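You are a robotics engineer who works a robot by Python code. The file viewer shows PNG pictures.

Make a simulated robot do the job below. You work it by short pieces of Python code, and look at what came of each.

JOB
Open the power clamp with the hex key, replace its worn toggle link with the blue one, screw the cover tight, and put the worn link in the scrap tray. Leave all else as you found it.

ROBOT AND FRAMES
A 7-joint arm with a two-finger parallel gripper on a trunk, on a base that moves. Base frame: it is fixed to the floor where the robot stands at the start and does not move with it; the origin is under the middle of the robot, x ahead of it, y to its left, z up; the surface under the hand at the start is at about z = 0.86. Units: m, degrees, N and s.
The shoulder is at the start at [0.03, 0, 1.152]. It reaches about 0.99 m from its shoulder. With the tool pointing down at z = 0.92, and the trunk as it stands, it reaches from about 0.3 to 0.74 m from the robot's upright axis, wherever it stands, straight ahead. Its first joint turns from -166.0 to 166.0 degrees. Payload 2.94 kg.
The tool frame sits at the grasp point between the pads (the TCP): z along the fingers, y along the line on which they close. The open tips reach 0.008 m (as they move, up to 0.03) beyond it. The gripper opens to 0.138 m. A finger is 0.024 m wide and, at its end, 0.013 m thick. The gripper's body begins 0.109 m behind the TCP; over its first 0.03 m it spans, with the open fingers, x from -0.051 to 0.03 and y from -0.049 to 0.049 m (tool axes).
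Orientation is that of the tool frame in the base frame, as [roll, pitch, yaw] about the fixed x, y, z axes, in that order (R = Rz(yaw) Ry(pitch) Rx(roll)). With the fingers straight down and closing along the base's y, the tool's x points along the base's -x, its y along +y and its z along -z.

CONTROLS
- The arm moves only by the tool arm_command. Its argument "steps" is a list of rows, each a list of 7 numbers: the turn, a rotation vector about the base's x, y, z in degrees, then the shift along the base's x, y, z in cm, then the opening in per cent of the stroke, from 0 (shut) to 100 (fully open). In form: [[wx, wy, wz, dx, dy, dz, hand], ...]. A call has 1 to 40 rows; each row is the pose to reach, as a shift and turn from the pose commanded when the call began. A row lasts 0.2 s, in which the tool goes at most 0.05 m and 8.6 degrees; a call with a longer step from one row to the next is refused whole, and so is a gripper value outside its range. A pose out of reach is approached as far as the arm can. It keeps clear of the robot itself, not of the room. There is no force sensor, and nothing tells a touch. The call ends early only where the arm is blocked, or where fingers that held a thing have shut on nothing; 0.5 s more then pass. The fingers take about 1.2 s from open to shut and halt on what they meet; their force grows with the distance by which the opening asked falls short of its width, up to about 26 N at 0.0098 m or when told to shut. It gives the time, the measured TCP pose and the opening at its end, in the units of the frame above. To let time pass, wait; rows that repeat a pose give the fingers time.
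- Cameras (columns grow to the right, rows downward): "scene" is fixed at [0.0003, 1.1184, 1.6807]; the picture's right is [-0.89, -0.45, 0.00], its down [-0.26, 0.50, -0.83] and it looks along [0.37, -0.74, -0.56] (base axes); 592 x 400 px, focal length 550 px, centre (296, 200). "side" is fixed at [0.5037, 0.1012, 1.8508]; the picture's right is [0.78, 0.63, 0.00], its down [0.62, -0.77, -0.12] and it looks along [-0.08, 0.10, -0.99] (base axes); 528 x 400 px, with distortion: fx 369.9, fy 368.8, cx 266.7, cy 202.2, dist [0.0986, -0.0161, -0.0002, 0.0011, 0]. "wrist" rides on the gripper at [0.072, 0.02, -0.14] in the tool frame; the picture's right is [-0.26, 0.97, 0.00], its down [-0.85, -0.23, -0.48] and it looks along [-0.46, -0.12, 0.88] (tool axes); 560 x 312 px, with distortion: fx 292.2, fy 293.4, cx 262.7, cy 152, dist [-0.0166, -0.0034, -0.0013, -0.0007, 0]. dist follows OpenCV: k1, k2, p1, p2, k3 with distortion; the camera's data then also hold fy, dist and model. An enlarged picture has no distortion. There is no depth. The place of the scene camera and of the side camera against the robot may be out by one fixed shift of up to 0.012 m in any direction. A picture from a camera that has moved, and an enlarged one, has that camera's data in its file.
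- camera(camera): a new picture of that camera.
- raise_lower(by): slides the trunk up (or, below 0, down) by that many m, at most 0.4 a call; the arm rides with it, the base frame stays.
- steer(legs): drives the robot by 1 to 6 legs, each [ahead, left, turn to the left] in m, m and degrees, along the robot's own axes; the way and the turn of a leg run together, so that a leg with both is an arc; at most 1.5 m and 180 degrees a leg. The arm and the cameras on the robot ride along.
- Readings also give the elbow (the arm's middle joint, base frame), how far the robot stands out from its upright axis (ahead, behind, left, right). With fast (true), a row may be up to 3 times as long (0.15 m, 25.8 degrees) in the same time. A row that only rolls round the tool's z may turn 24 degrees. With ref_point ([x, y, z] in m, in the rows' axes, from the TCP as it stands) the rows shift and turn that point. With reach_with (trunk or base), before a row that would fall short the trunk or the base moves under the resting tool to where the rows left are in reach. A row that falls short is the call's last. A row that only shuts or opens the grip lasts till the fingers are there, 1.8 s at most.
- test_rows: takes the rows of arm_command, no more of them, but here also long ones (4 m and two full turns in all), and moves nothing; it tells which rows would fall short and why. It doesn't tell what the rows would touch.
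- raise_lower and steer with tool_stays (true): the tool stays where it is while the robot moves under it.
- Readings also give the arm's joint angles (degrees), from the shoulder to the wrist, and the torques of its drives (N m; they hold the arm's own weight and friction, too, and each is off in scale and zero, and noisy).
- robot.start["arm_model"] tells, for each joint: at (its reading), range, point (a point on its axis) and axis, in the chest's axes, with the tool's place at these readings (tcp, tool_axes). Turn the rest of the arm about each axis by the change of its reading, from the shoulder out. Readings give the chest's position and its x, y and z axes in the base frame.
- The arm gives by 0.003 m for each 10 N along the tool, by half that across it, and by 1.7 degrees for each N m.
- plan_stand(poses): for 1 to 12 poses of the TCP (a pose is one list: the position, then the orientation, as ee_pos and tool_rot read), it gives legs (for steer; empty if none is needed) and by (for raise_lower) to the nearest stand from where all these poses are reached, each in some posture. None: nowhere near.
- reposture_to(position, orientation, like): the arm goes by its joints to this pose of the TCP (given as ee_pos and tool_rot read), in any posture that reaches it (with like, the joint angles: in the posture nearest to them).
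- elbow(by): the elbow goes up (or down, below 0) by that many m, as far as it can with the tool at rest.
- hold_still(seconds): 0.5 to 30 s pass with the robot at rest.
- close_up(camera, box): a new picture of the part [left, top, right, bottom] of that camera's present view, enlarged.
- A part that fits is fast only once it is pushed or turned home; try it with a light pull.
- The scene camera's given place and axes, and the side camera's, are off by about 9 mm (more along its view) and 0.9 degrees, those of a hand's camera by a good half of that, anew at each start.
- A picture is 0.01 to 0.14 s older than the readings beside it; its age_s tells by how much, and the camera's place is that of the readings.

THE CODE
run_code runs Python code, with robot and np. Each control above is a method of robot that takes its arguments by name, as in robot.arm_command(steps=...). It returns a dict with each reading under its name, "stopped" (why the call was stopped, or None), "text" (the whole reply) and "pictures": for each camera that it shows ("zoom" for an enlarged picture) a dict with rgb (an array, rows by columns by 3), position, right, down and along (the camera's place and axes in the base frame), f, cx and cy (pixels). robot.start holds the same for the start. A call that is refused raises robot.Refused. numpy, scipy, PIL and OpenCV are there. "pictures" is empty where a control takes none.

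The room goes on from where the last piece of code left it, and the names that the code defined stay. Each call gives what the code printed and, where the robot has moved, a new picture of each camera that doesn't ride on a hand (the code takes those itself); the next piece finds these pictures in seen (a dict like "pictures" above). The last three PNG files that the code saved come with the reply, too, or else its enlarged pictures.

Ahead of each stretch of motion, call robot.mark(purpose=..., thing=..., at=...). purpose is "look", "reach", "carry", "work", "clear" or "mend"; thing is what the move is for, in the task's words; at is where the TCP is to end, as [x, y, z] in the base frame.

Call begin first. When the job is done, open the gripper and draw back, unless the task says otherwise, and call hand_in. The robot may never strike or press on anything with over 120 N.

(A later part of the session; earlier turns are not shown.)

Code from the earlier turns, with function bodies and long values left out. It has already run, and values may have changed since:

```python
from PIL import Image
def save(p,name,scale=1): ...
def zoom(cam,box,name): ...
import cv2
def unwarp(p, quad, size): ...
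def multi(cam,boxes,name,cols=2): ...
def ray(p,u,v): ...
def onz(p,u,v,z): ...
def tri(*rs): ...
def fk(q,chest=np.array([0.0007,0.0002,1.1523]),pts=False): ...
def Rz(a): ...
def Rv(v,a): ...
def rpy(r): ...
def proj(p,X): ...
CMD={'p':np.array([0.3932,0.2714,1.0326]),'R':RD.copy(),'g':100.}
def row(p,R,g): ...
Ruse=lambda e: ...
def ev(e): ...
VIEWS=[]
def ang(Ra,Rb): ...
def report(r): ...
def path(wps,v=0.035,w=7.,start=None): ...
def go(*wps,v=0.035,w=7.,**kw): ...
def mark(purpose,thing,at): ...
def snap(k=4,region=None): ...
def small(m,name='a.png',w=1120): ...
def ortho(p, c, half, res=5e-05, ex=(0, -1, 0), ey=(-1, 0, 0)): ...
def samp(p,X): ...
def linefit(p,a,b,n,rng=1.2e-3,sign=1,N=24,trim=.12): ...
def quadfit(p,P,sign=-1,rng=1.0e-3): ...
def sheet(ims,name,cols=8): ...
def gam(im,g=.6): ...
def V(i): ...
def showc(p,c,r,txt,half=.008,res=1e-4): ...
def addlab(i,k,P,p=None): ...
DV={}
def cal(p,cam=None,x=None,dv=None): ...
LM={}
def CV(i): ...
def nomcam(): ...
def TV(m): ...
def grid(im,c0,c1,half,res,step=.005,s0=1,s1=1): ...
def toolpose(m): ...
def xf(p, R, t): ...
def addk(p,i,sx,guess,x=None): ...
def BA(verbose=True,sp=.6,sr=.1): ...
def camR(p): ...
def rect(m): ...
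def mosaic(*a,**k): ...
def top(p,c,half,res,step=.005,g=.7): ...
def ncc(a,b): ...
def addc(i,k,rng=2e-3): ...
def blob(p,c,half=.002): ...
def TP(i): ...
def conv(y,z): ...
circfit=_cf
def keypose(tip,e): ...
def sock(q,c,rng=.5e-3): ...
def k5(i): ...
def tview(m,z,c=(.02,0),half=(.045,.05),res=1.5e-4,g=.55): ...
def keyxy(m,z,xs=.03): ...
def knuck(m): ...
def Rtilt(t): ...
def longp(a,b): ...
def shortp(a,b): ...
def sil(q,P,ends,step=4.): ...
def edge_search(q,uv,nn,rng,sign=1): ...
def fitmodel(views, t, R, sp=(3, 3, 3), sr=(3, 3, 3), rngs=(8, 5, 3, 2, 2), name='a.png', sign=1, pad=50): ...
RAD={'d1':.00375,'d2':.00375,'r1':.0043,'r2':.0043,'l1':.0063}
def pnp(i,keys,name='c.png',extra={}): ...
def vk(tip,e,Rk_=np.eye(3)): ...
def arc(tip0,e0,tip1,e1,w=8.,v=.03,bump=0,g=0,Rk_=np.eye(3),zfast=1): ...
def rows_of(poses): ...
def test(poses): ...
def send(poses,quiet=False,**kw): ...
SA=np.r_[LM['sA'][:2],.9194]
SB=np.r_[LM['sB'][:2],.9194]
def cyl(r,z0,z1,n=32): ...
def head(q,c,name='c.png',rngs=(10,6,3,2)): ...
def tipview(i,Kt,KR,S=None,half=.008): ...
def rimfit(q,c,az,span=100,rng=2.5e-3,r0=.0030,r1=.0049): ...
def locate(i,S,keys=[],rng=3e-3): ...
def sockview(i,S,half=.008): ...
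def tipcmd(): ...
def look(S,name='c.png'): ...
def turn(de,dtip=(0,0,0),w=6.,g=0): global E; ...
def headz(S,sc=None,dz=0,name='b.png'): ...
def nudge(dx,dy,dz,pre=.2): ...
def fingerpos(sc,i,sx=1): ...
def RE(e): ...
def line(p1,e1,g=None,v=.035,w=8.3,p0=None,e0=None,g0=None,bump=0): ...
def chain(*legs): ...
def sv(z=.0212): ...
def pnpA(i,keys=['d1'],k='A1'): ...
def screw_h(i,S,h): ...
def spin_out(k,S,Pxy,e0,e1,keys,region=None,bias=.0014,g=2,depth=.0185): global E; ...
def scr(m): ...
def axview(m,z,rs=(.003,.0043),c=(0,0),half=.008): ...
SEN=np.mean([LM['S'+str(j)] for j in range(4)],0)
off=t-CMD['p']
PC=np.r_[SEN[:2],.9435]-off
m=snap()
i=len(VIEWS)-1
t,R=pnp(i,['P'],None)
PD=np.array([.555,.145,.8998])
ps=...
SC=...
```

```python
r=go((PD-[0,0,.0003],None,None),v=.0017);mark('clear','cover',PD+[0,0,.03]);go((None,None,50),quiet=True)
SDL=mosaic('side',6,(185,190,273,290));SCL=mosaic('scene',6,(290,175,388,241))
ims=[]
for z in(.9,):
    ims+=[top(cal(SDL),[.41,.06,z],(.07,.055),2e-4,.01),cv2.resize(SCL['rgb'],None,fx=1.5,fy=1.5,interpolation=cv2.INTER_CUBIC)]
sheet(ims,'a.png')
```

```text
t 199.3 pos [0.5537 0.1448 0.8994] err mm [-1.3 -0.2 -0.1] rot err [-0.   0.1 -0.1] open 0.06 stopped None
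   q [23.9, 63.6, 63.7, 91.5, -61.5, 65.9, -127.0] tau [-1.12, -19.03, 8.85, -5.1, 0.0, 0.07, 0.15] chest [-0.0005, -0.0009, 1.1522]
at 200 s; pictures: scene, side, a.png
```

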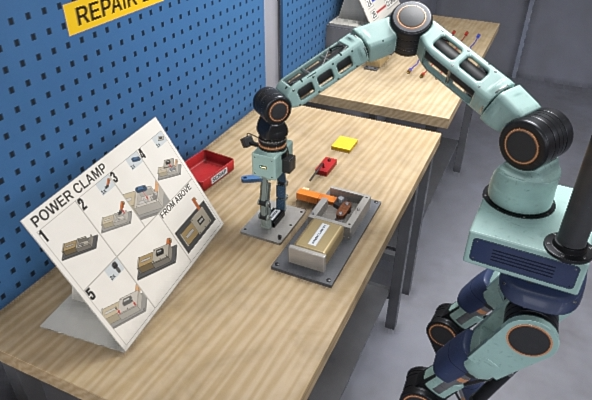

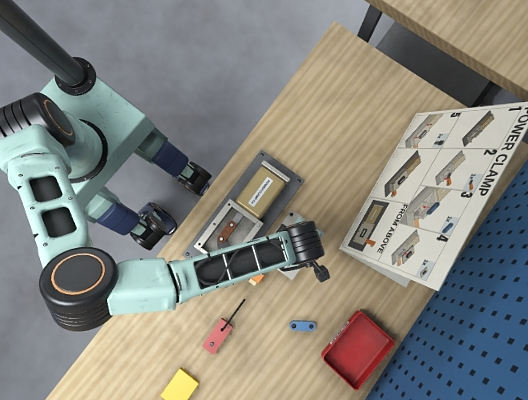

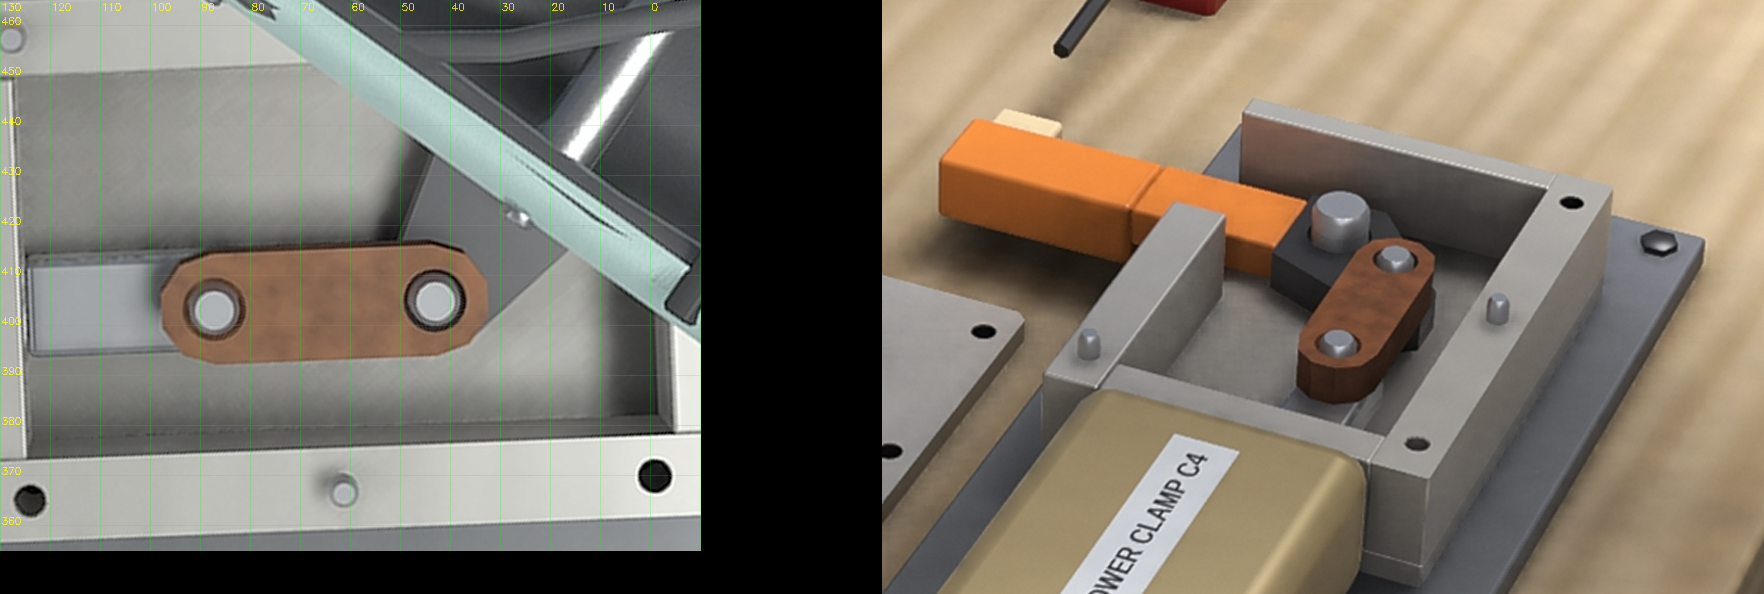

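```python
qs,qc=cal(SDL),cal(SCL);ims=[]
def tric(g,uv,r,sign,rng=.8e-3):
    a=circfit(qs,g,r,sign=sign,rng=rng);X,_=tri(ray(qs,*proj(qs,a[0])),ray(qc,*uv));b=circfit(qc,onz(qc,*uv,X[2]),a[1],sign=sign,fixr=True,rng=rng)
    ims.extend([showc(qs,*a,f'{a[1]*1e3:.2f}'),showc(qc,*b,'')]);return tri(ray(qs,*proj(qs,a[0])),ray(qc,*proj(qc,b[0])))
f_=lambda u,v:((u-882)/1.5,v/1.5)
p1=tric([.405,.043,.9],f_(1396,253),.0036,-1);p2=tric([.403,.0872,.9],f_(1337,338),.0036,-1);h1=tric([.405,.043,.9],f_(1395,261),.0061,1)
tA=tric([.365,.124,.9],f_(1417,444),.003,1);tB=tric([.37,-.001,.9],f_(1571,202),.0033,1)
print(p1,p2,h1,tA,tB,sep='\n');sheet(ims,'c.png',10)
PIN1,PIN2=p1[0],p2[0];LC=(PIN1+PIN2)/2;EL=np.degrees(np.arctan2(*(PIN1-PIN2)[1::-1]))+360;print(LC,EL,np.linalg.norm(PIN1-PIN2))
ps=chain((PD+[0,0,.022],362.3,50,dict(v=.012)),([.54,.137,.955],352,45),([.43,.08,.962],283,21,dict(v=.025,bump=.008)),([*LC[:2],.946],EL,19,dict(v=.017)),([*LC[:2],.939],EL,19))
if test(ps):
    mark('reach','worn link',[*LC[:2],.922]);r=send(ps);E=EL;m=snap();i=len(VIEWS)-1;small(m,'b.png')
```

```text
(array([0.4053, 0.0433, 0.9045]), [np.float64(0.0), np.float64(0.0)])
(array([0.4035, 0.0872, 0.9043]), [np.float64(0.04), np.float64(0.04)])
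(array([0.4053, 0.0432, 0.9023]), [np.float64(0.01), np.float64(0.01)])
(array([0.3659, 0.1239, 0.9062]), [np.float64(0.01), np.float64(0.01)])
(array([ 0.3709, -0.0002,  0.9065]), [np.float64(0.01), np.float64(0.01)])
[0.4044 0.0652 0.9044] 272.39375841164826 0.04402177058324292
every row is in reach
t 203.6 pos [0.4018 0.0671 0.9387] err mm [-2.57  1.85 -0.3 ] rot err [ 0.01 -0.2  -0.19] open 0.0256 stopped None
   q [39.3, 32.1, 58.3, 126.4, -41.5, 43.3, -45.0] tau [-0.51, -10.36, 4.24, -5.85, 0.0, 0.14, 0.12] chest [0.0002, -0.0004, 1.1529]
view 63
at 204 s; pictures: scene, side, c.png, b.png
```

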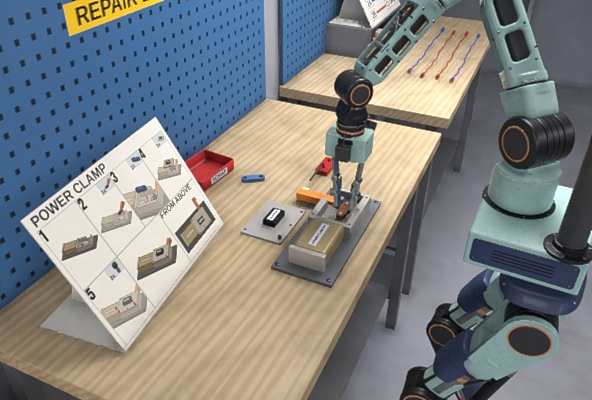

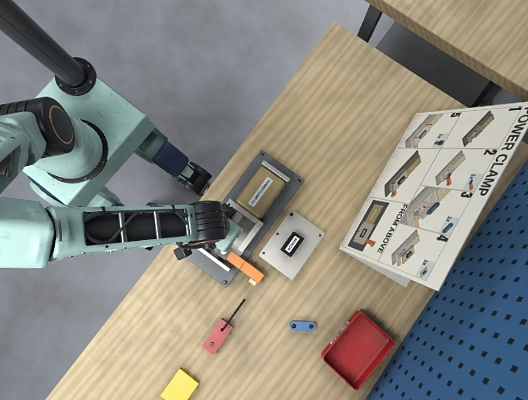

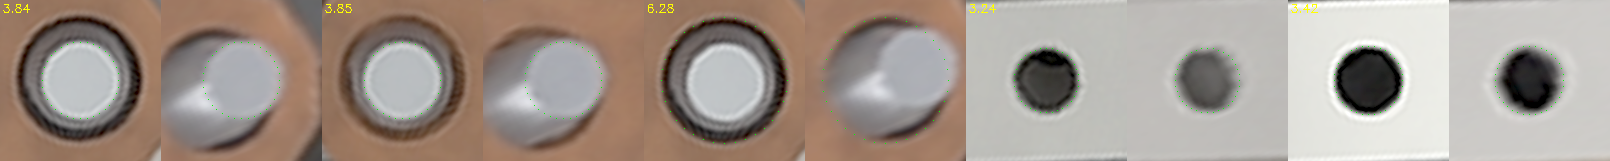

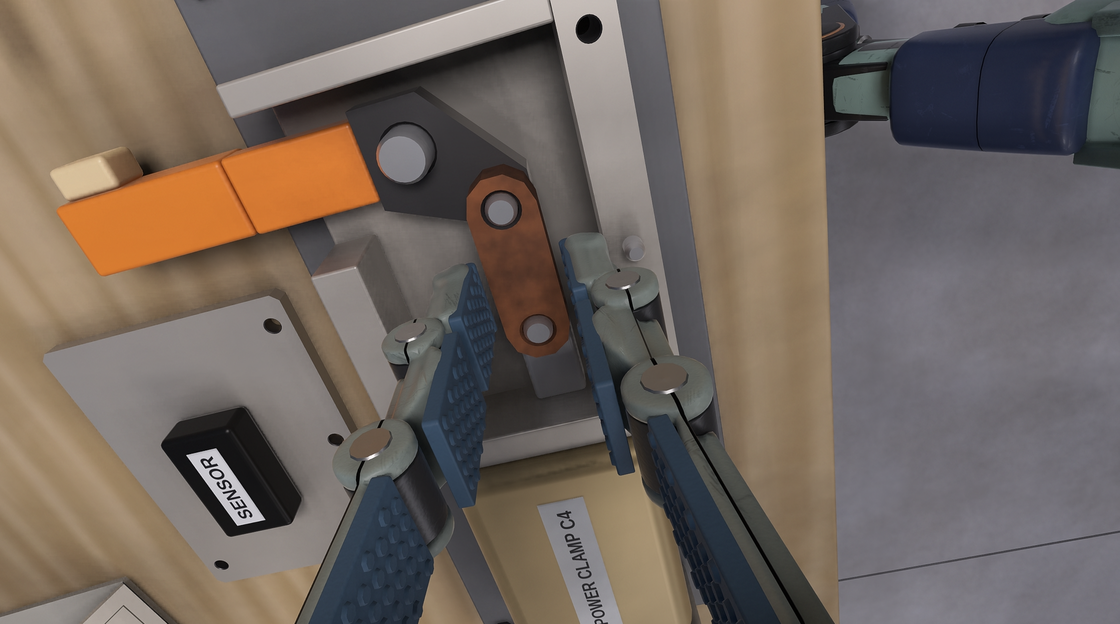

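```python
LM['tB']=np.r_[SB[:2],.9064];LM['tA']=np.r_[SA[:2],.9064];RAD['tB']=.0034;RAD['tA']=.0033
LM['p1']=np.r_[PIN1[:2],.9054];LM['p2']=np.r_[PIN2[:2],.9054]
for k in('p1','p2'): LM[k]=onz(qs,*proj(qs,{'p1':PIN1,'p2':PIN2}[k]),.9054)
def pins(i,keys=['tB'],name='c.png'):
    DV.pop(i,None);q=CV(i);ex={};ims=[]
    for k in('p1','p2'):
        c,r_=circfit(q,LM[k],.0037,rng=2.5e-3,sign=-1);ex[k]=proj(q,c);ims.append(showc(q,c,r_,f'{r_*1e3:.2f}',.008,5e-5))
    sheet(ims,name);return pnp(i,keys,None,ex)
t,R=pins(i);LC=(LM['p1']+LM['p2'])/2;print('link centre in tool',R.T@(LC-t)*1e3,np.degrees(np.arctan2(R[1,0],R[0,0]))+360)
off=t-CMD['p'];PL=np.r_[LC[:2],.9208]-off
r=go((PL+[0,0,.014],None,None),(PL,None,None),v=.005)
m=snap(4,(180,0,380,200));i=len(VIEWS)-1;t,R=pins(i);print('link centre in tool',R.T@(LC-t)*1e3,np.degrees(np.arctan2(R[1,0],R[0,0]))+360)
Image.fromarray(tview(m,.0185,(.01,0))).save('a.png')
```

```text
pnp [ 0.25  0.42  0.35 -0.04 -0.   -0.13] max px 0.19  tool-cmd [-1.82  0.19  0.18]
link centre in tool [ 0.1494 -1.8305 33.791 ] 272.26234236892043
t 204.9 pos [0.4051 0.0645 0.922 ] err mm [-1.21 -0.59  1.38] rot err [ 0.01 -0.2  -0.19] open 0.0256 stopped None
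   q [37.4, 35.1, 56.1, 126.1, -45.6, 42.2, -42.0] tau [-1.13, -11.51, 4.25, -5.33, 0.08, -0.06, 0.09] chest [0.0001, -0.0005, 1.153]
view 64
pnp [ 0.67  0.75  1.5  -0.05 -0.   -0.07] max px 0.24  tool-cmd [-0.21 -0.42  0.21]
link centre in tool [-0.7185  1.661  15.4151] 272.29510363664303
at 205 s; pictures: scene, side, c.png, a.png
```

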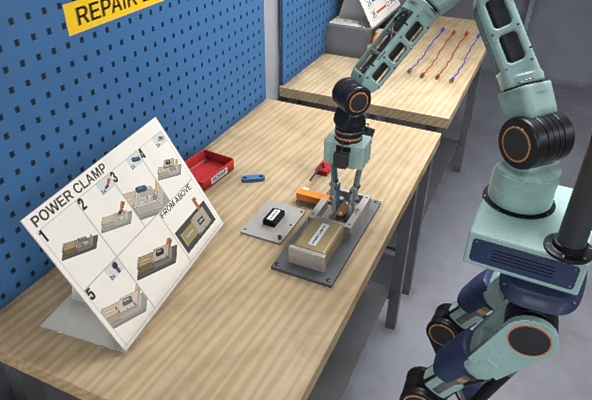

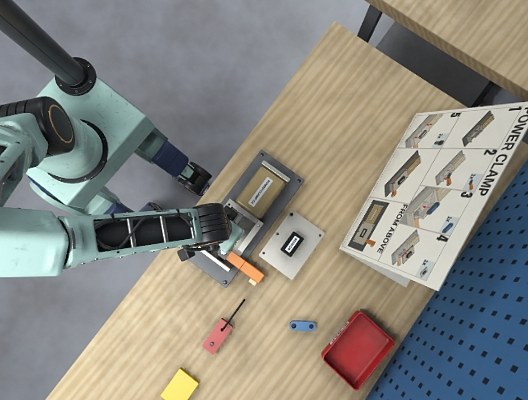

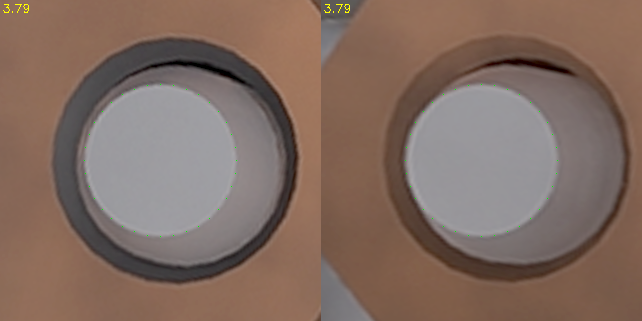

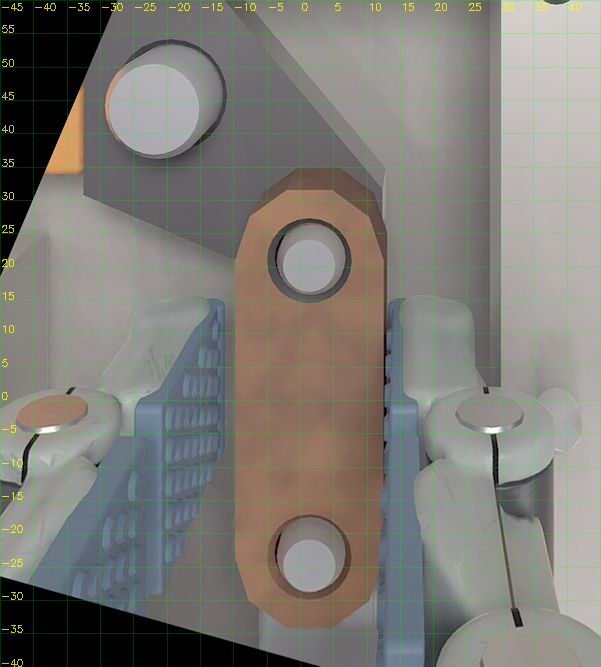

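```python
PL=CMD['p']+CMD['R']@[-.0005,.0015,0]
go((PL,None,None),quiet=True);r=go((None,None,11))
mark('carry','worn link',[.80,.05,.895])
r=go((PL+[0,0,.006],None,None),v=.003)
m=snap(4,(180,0,380,200));i=len(VIEWS)-1;SC=mosaic('scene',6,(290,175,388,241))
sheet([tview(m,.0185,(.01,0)),cv2.resize(SC['rgb'],None,fx=1.5,fy=1.5,interpolation=cv2.INTER_CUBIC)],'a.png')
```

```text
t 206.4 pos [0.405  0.0657 0.9208] err mm [0.21 0.17 0.18] rot err [ 0.01 -0.2  -0.19] open 0.0218 stopped None
   q [37.3, 34.9, 56.2, 126.4, -45.6, 42.0, -41.8] tau [-0.66, -11.14, 4.49, -5.23, -0.06, 0.01, 0.13] chest [0.0001, -0.0004, 1.1531]
t 207.1 pos [0.4044 0.0665 0.9268] err mm [-0.39  0.97  0.18] rot err [ 0.01 -0.2  -0.19] open 0.0218 stopped None
   q [38.1, 34.3, 57.1, 126.3, -44.6, 42.6, -42.6] tau [-0.78, -10.92, 4.49, -5.46, 0.05, 0.13, 0.09] chest [0.0001, -0.0004, 1.1531]
view 65
at 207 s; pictures: scene, side, a.png
```

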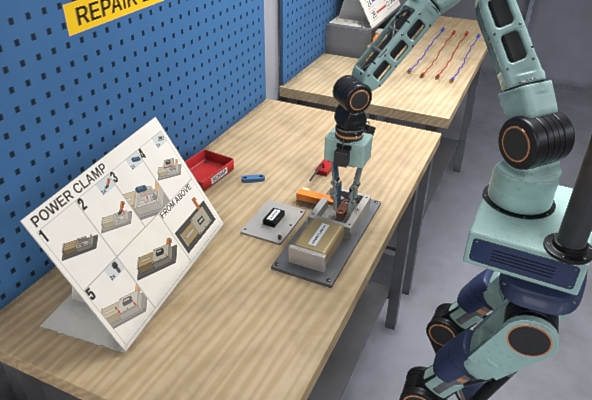

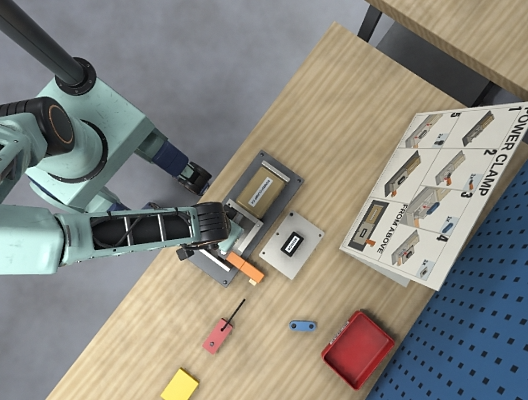

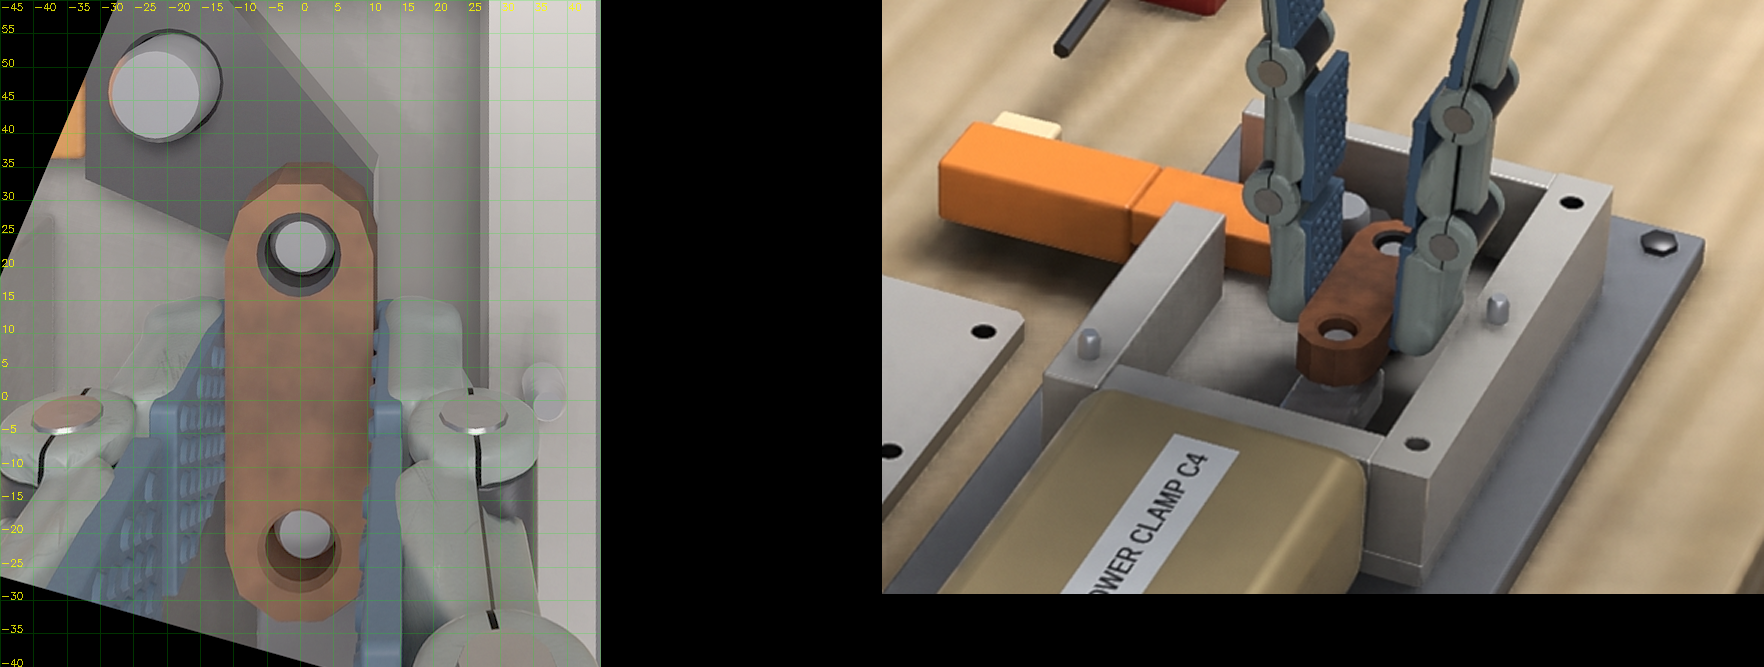

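```python
q=CV(37);l2,r_=circfit(q,LM['l1']+.044*ev(38),.0062,rng=2e-3,sign=0,fixr=True);print(LM['l1'],l2,np.linalg.norm(l2-LM['l1']))
d=(l2-LM['l1'])/np.linalg.norm(l2-LM['l1']);n=np.cross([0,0,1],d);q=CV('side')
for s in(-1,1):
    a,b=linefit(q,LM['l1']+s*.011*n,l2+s*.011*n,s*n,sign=0);print(np.degrees(np.arctan2(*(b-a)[1::-1])),(a-LM['l1'])@n)
EB=np.degrees(np.arctan2(d[1],d[0]))+180;BL=LM['l1']+.022*d;print(EB,BL)
PW=np.array([.665,-.078,.892])
ps=chain((PL+[0,0,.018],EL,11,dict(v=.004)),(PL+[0,0,.032],EL,11,dict(v=.01)),([.425,.054,.965],270,11),([.65,-.07,.945],250,11,dict(v=.032,bump=.008)),(PW+[0,0,.018],248,11,dict(v=.02)),(PW,248,11,dict(v=.006)))
if test(ps):
    mark('carry','worn link',PW);r=send(ps);E=248
    SDL2=mosaic('side',6,(185,190,273,290));SCL2=mosaic('scene',6,(290,175,388,241));SC=mosaic('scene',6,(225,130,323,196))
    sheet([top(cal(SDL2),[.41,.06,.9054],(.07,.055),2.4e-4,.01),SCL2['rgb'],SC['rgb']],'a.png')
    for k in('p1','p2'): print(k,(circfit(cal(SDL2),LM[k],.0038,sign=-1)[0]-LM[k])*1e3)
```

```text
[ 0.6832 -0.0134  0.8731] [0.7187 0.0131 0.8731] 0.04428225172773199
36.543737569363735 -0.011056920732252324
36.264596465295455 0.011191413290729393
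216.66464287073086 [ 0.7008 -0.0002  0.8731]
every row is in reach
t 211.5 pos [ 0.6637 -0.0792  0.891 ] err mm [-1.3 -1.2 -1. ] rot err [0.13 0.06 0.  ] open 0.0218 stopped None
   q [28.3, 65.2, 43.9, 63.6, -43.2, 66.5, -53.5] tau [-0.97, -22.94, 5.96, -6.96, 0.07, 0.19, 0.1] chest [0.0003, -0.0004, 1.1528]
p1 [ 0.3604 -0.0484  0.    ]
p2 [-0.0149  0.0064  0.    ]
at 212 s; pictures: scene, side, a.png
```

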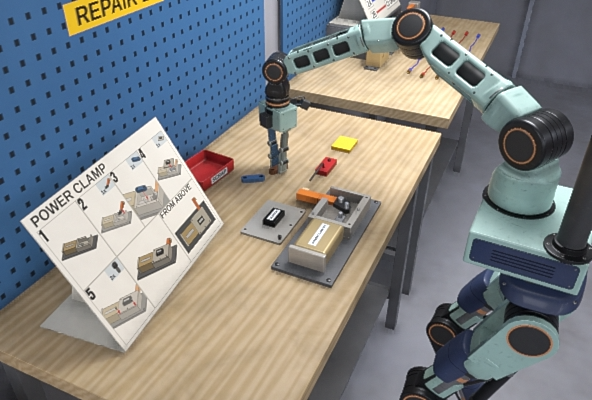

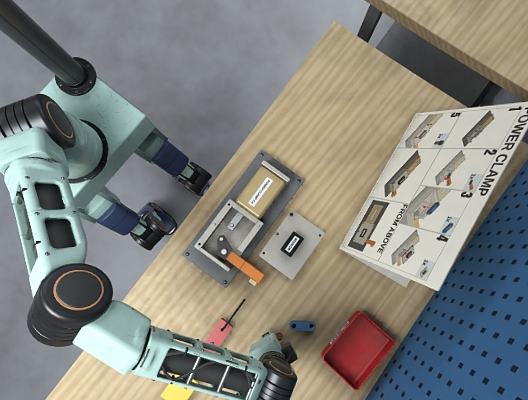

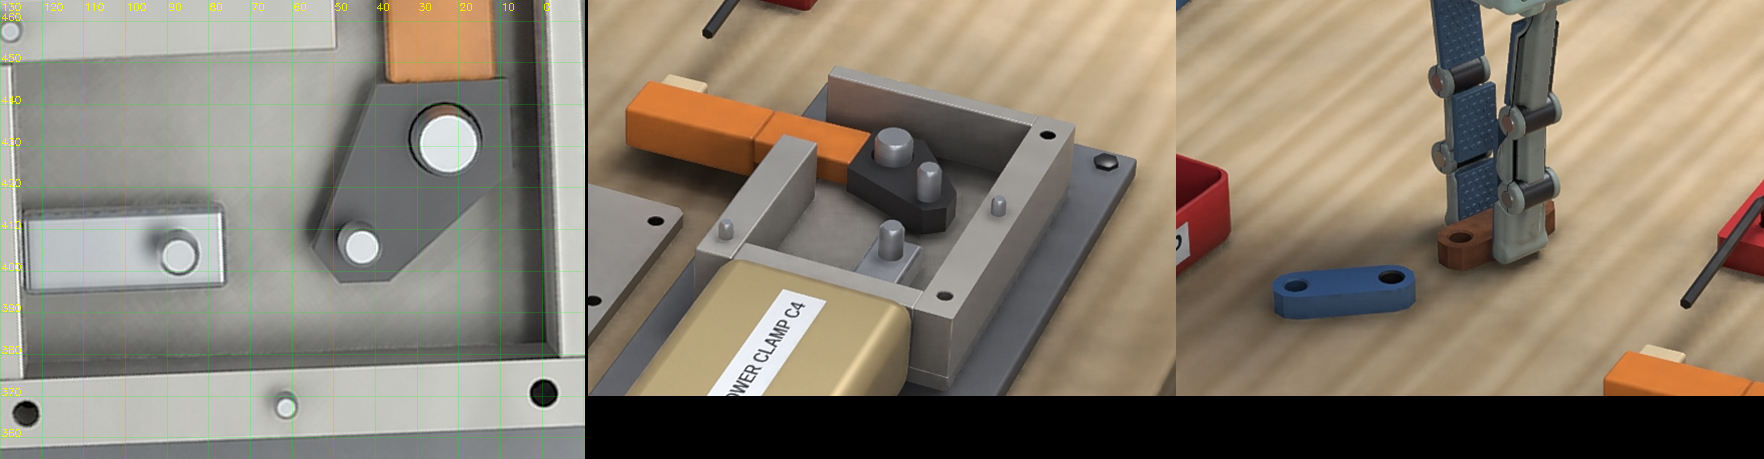

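```python
LM['p1']=LM['p1']+[.00036,-.00005,0];EB=216.45
mark('clear','worn link',PW+[0,0,.02]);go((None,None,24),quiet=True)
mark('reach','blue link',[*BL[:2],.891])
ps=chain((PW+[0,0,.018],248,24,dict(v=.01)),([.675,-.055,.922],240,24),([*BL[:2],.914],EB,24,dict(v=.02)),([*BL[:2],.8975],EB,24,dict(v=.008)))
if test(ps):
    r=send(ps);E=EB;m=snap(4,(180,0,380,200));i=len(VIEWS)-1;q=CV(i)
    LM['l2']=LM['l1']+.044*ev(EB-180);c,_=circfit(q,LM['l2'],.0062,rng=2e-3,sign=0,fixr=True);t,R=pnp(i,['l1'],None,{'l2':proj(q,c)});print(R.T@(BL-t)*1e3)
    Image.fromarray(tview(m,t[2]-BL[2],(.01,0))).save('a.png')
```

```text
every row is in reach
t 214.5 pos [ 0.7    -0.0001  0.8965] err mm [-0.84  0.13 -1.  ] rot err [0.1  0.2  0.05] open 0.0327 stopped None
   q [15.0, 68.3, 37.4, 50.7, -36.7, 70.5, -21.5] tau [-0.61, -24.55, 4.19, -6.88, -0.04, -0.03, 0.15] chest [0.0001, -0.0004, 1.1528]
view 66
pnp [ 0.42 -0.33  0.1   0.01 -0.02 -0.15] max px 0.28  tool-cmd [-0.46 -0.78 -2.1 ]
[-0.8118  0.3283 22.2808]
at 215 s; pictures: scene, side, a.png
```

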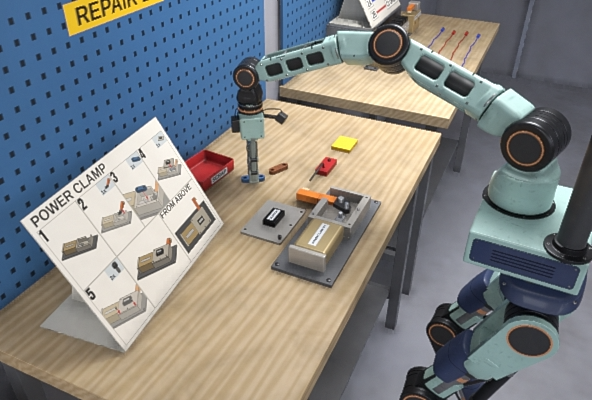

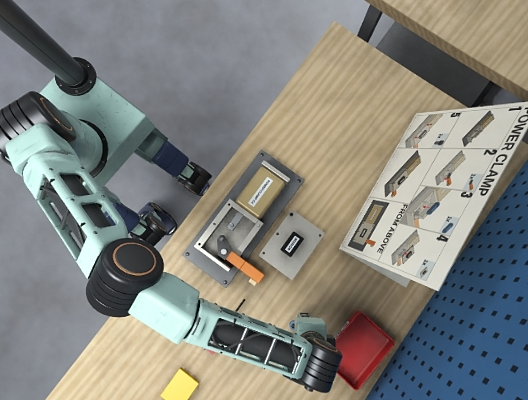

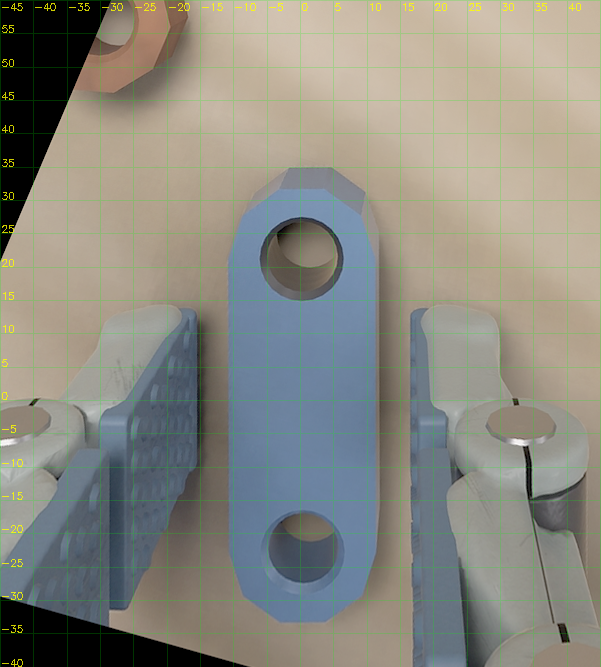

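```python
p_=CMD['p']+CMD['R']@[-.0007,.0003,.004];E=EB+.6;go((p_,RE(E),None),v=.002,quiet=True);r=go((None,None,11))
LC=(LM['p1']+LM['p2'])/2;EL=np.degrees(np.arctan2(*(LM['p1']-LM['p2'])[1::-1]))+360
ps=chain((p_+[0,0,.014],E,11,dict(v=.007)),([.685,.003,.945],E+8,11,dict(v=.025)),([.42,.062,.957],EL-2,11,dict(v=.03,bump=.014)),([*LC[:2],.948],EL,11,dict(v=.01)),([*LC[:2],.938],EL,11,dict(v=.005)))
if test(ps):
    mark('carry','blue link',[*LC[:2],.9205]);r=send(ps);E=EL;m=snap();i=len(VIEWS)-1;small(m,'b.png');SC=mosaic('scene',6,(290,175,388,241))
    sheet([tview(m,.0183,(.01,0)),cv2.resize(SC['rgb'],None,fx=1.5,fy=1.5,interpolation=cv2.INTER_CUBIC)],'a.png')
```

```text
t 216.1 pos [0.7008 0.0001 0.8939] err mm [-0.43 -0.33  0.4 ] rot err [ 0.04  0.28 -0.05] open 0.0219 stopped None
   q [14.7, 68.8, 37.4, 50.2, -36.8, 70.4, -22.1] tau [-1.03, -24.36, 4.21, -6.88, 0.01, 0.02, 0.16] chest [0.0001, -0.0004, 1.1528]
every row is in reach
t 220.1 pos [0.4041 0.0663 0.9382] err mm [-0.57  1.04  0.2 ] rot err [-0.02  0.3   0.17] open 0.0219 stopped None
   q [40.0, 33.6, 59.4, 125.9, -42.7, 44.3, -44.8] tau [-0.85, -11.09, 4.52, -5.33, -0.1, 0.01, 0.17] chest [0.0002, -0.0004, 1.1531]
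view 67
at 220 s; pictures: scene, side, b.png, a.png
```

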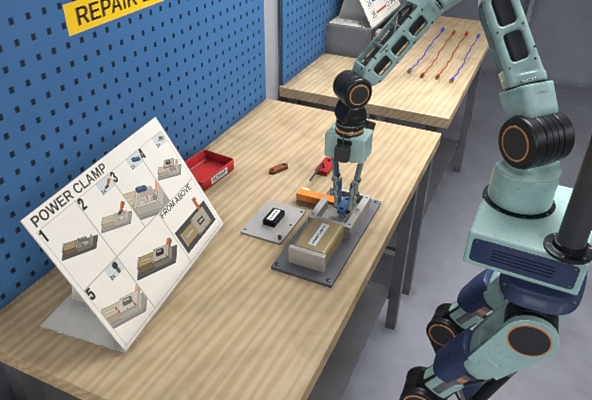

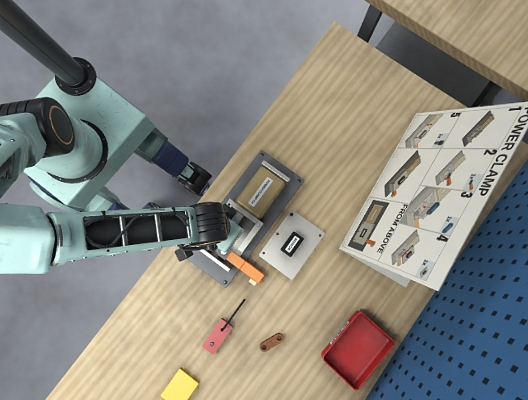

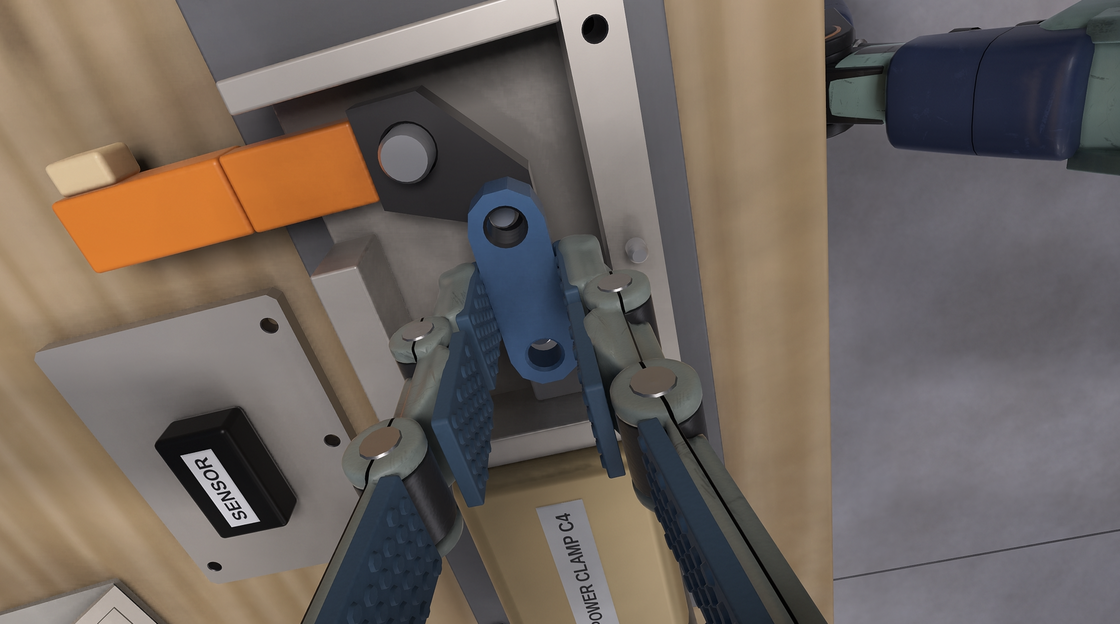

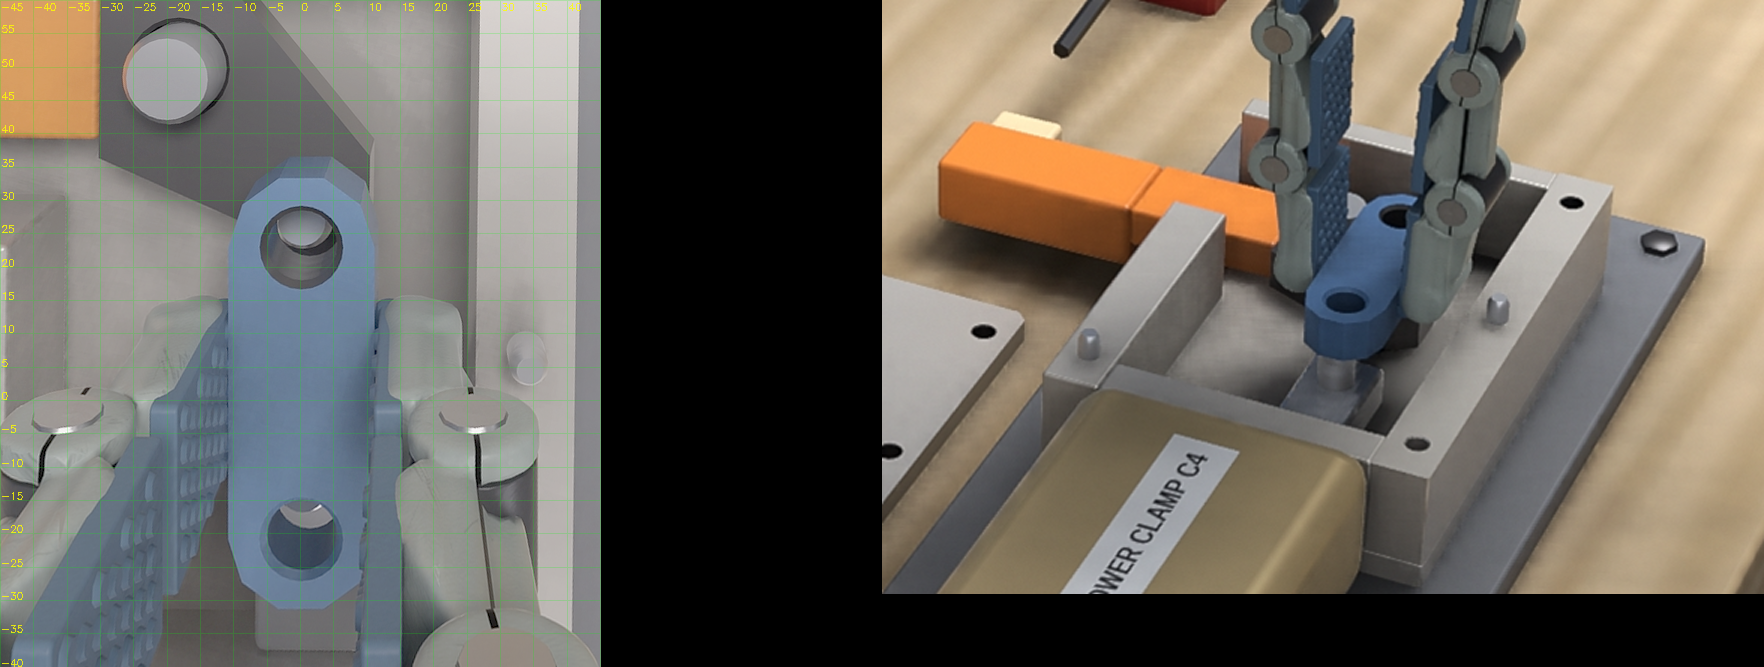

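```python
ims=[];rs=[]
for q in(CV(63),cal(SDL2)):
    c,r_=circfit(q,[.4305,.023,.9054],.0066,sign=-1,rng=1.5e-3);rs.append(ray(q,*proj(q,c)));ims.append(showc(q,c,r_,f'{r_*1e3:.2f}'))
LM['pv'],e_=tri(*rs);RAD['pv']=r_;print(LM['pv'],e_)
def handpose(i,keys=['tB']):
    DV.pop(i,None);q=CV(i);c,r_=circfit(q,LM['pv'],RAD['pv'],sign=-1,rng=2.5e-3);ims.append(showc(q,c,r_,'pv'));return pnp(i,keys,None,{'pv':proj(q,c)})
t,R=handpose(i);q=TV(i)
hs=[circfit(q,[x,.0003,.0183],.0062,sign=1,rng=1e-3) for x in(.023,-.021)];ims+=[showc(q,*h,f'{h[1]*1e3:.2f}') for h in hs];sheet(ims,'c.png')
k=.044/np.linalg.norm(hs[0][0]-hs[1][0]);H=[q['position']+(h[0]-q['position'])*k for h in hs];print(np.array(H)*1e3)
for h,p in zip(H,('p1','p2')): print('hole - pin',(t+R@h-LM[p])*1e3)
```

```text
[0.4302 0.0222 0.9012] [np.float64(0.01), np.float64(0.01)]
pnp [ 0.42 -0.11 -0.3  -0.    0.   -0.05] max px 0.07  tool-cmd [-1.34  0.15 -0.18]
[[ 22.5349   0.0199  19.2394]
 [-21.4651  -0.01    19.2394]]
hole - pin [-1.3502 -0.3131 13.1246]
hole - pin [-1.4027 -0.3622 13.234 ]
at 220 s; pictures: c.png
```

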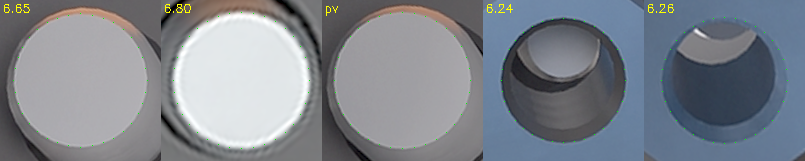

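```python
p_=CMD['p']+[.0006,.0002,0]
r=go((p_-[0,0,.0005],None,None),(p_-[0,0,.0035],None,None),v=.0015)
def linkcheck():
    global ims
    m=snap(4,(170,0,380,200));i=len(VIEWS)-1;ims=[];t,R=handpose(i);q=TV(i)
    hs=[circfit(q,h,.00625,sign=1,rng=1e-3,fixr=True)[0] for h in H];print('slip',(np.array(hs)-H)*1e3)
    for h,p in zip(hs,('p1','p2')): print('hole - pin',(t+R@h-LM[p])*1e3)
    SC=mosaic('scene',6,(290,175,388,241));sheet([tview(m,.0192,(.01,0)),cv2.resize(SC['rgb'],None,fx=1.5,fy=1.5,interpolation=cv2.INTER_CUBIC)],'a.png')
linkcheck()
```

```text
t 221.0 pos [0.405  0.0655 0.9345] err mm [-0.27  0.04  0.  ] rot err [-0.12  0.29  0.17] open 0.0219 stopped None
   q [39.5, 34.1, 58.7, 125.7, -43.3, 44.1, -44.5] tau [-0.48, -11.63, 4.65, -5.58, -0.02, 0.02, 0.12] chest [0.0002, -0.0003, 1.1531]
view 68
pnp [ 0.04  0.33 -0.29 -0.    0.01 -0.08] max px 0.08  tool-cmd [-0.48 -0.34 -0.22]
slip [[-0.0025  0.0047  0.    ]
 [-0.0221  0.0259  0.    ]]
hole - pin [ 0.1322 -0.6219  9.6076]
hole - pin [ 0.0494 -0.6528  9.6719]
at 221 s; pictures: scene, side, a.png
```

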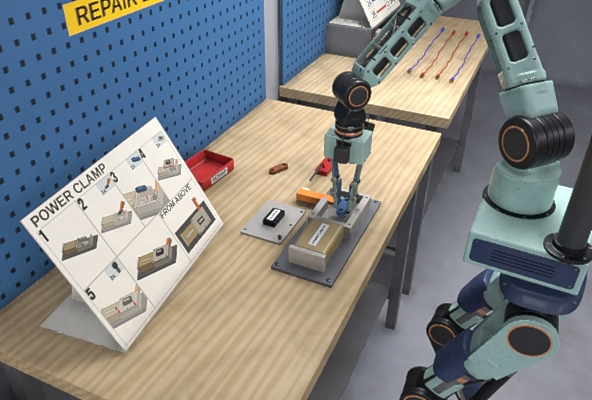

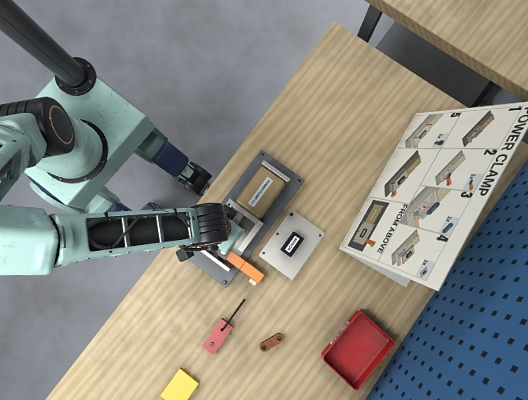

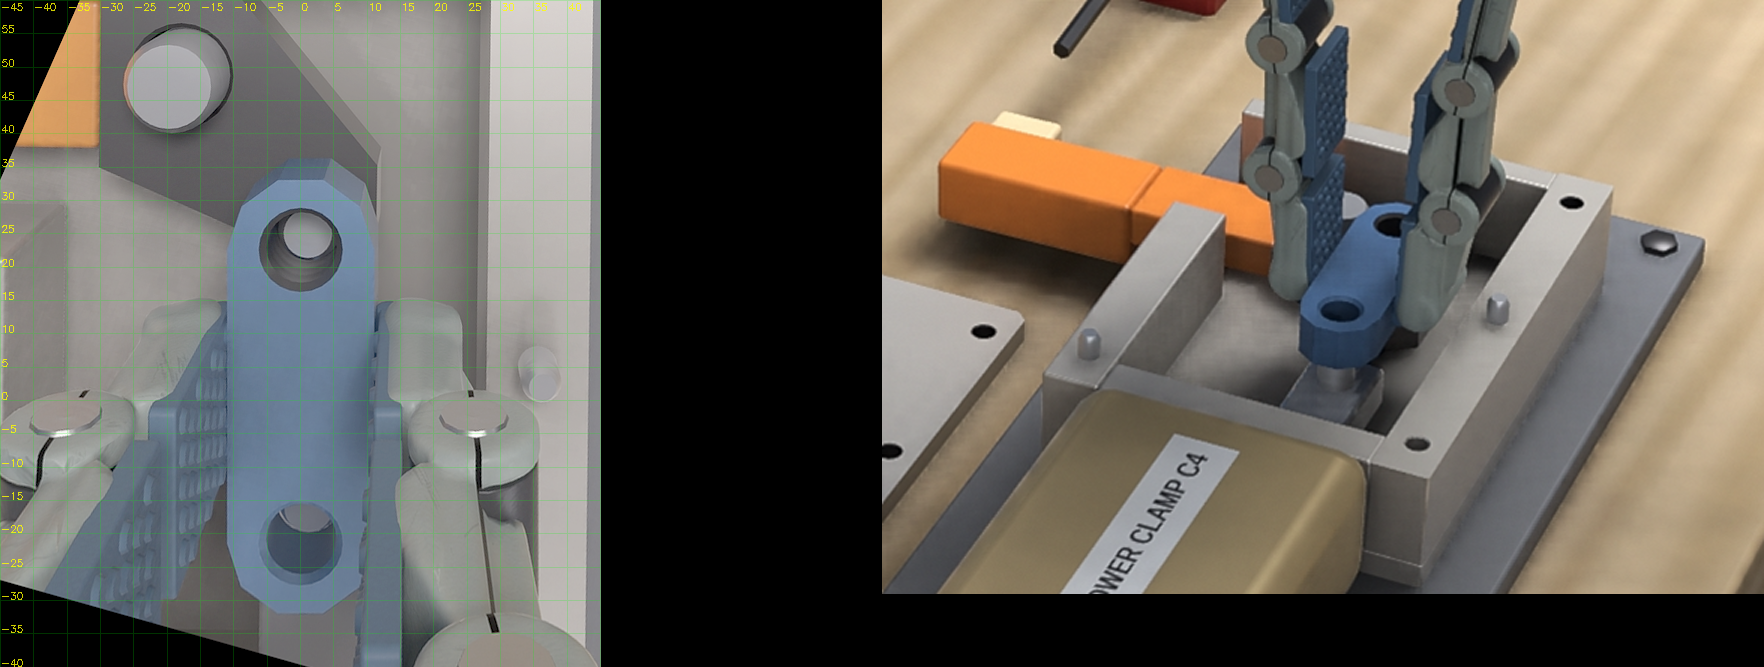

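```python
p_=CMD['p']+[-.0002,.0006,0]
r=go((p_-[0,0,.001],None,None),(p_-[0,0,.0137],None,None),v=.0022)
linkcheck()
```

```text
t 222.6 pos [0.4035 0.0662 0.923 ] err mm [-1.57  0.14  2.2 ] rot err [-0.11  0.29  0.07] open 0.0219 stopped None
   q [37.7, 35.2, 56.6, 126.0, -45.1, 42.7, -43.0] tau [-0.52, -10.13, 3.54, -4.28, -0.18, -0.33, 0.07] chest [-0.0006, 0.0007, 1.154]
view 69
pnp [ 0.08  0.58 -0.04 -0.01  0.01 -0.09] max px 0.08  tool-cmd [-0.45 -0.7   2.19]
slip [[-0.0054  0.0247  0.    ]
 [-0.0312  0.032   0.    ]]
hole - pin [-0.0498 -0.396  -1.6659]
hole - pin [-0.1049 -0.4193 -1.6413]
at 223 s; pictures: scene, side, a.png
```

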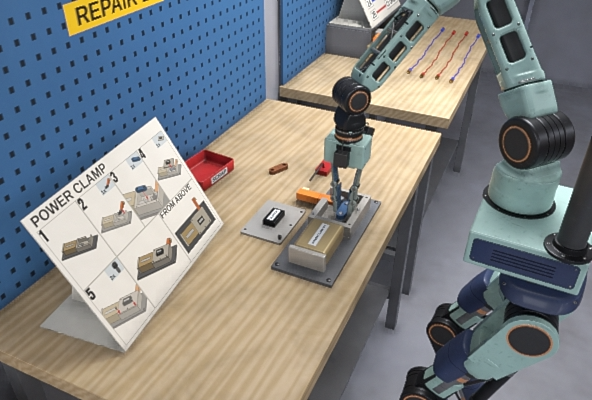

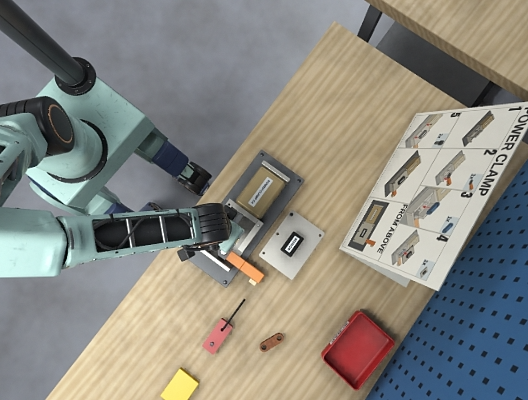

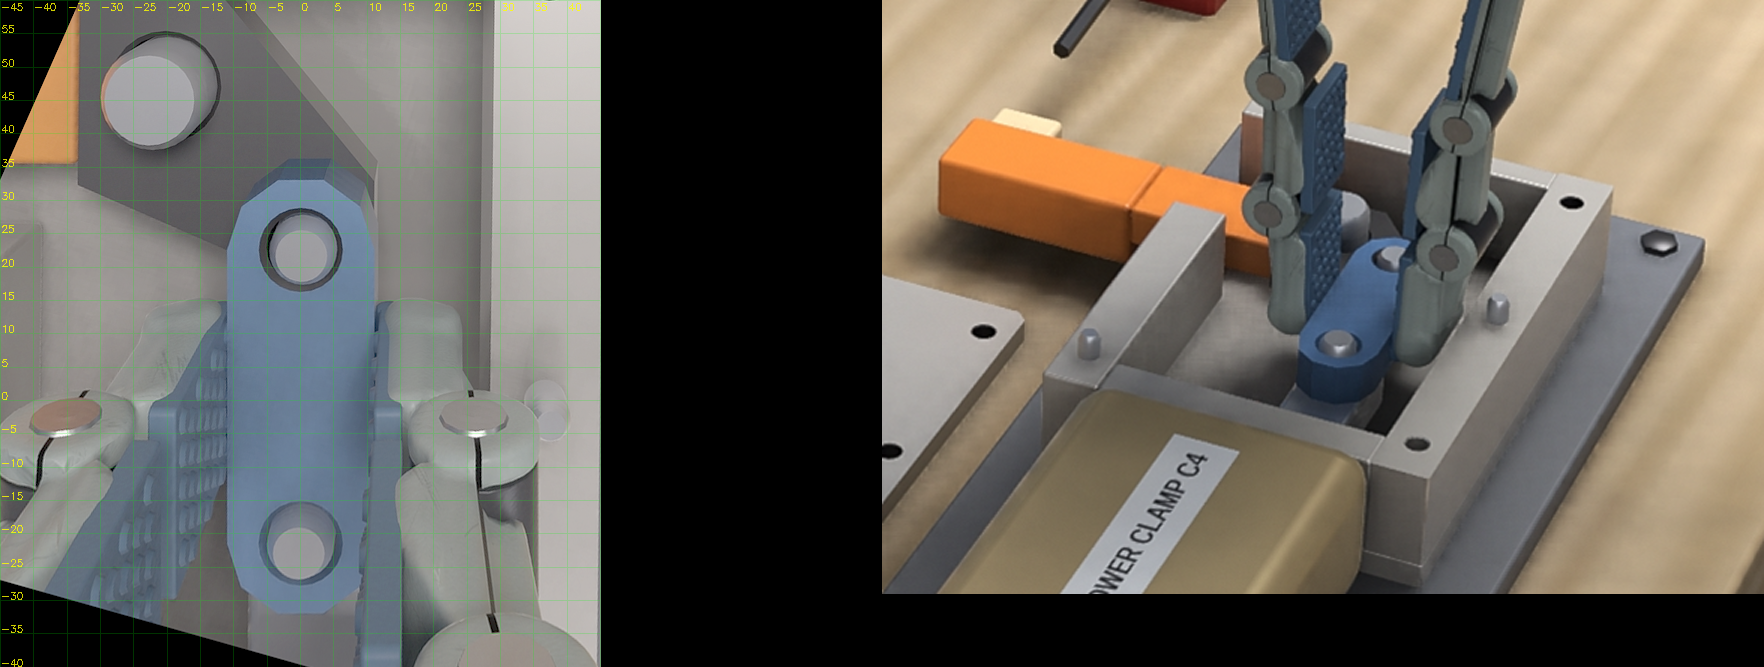

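```python
SC=mosaic('scene',6,(290,175,388,241));c=LM['p2']-[0,0,.008]
sheet([headz(c,SCL),headz(c,SC)],'a.png')
```

```text
at 223 s; pictures: a.png
```

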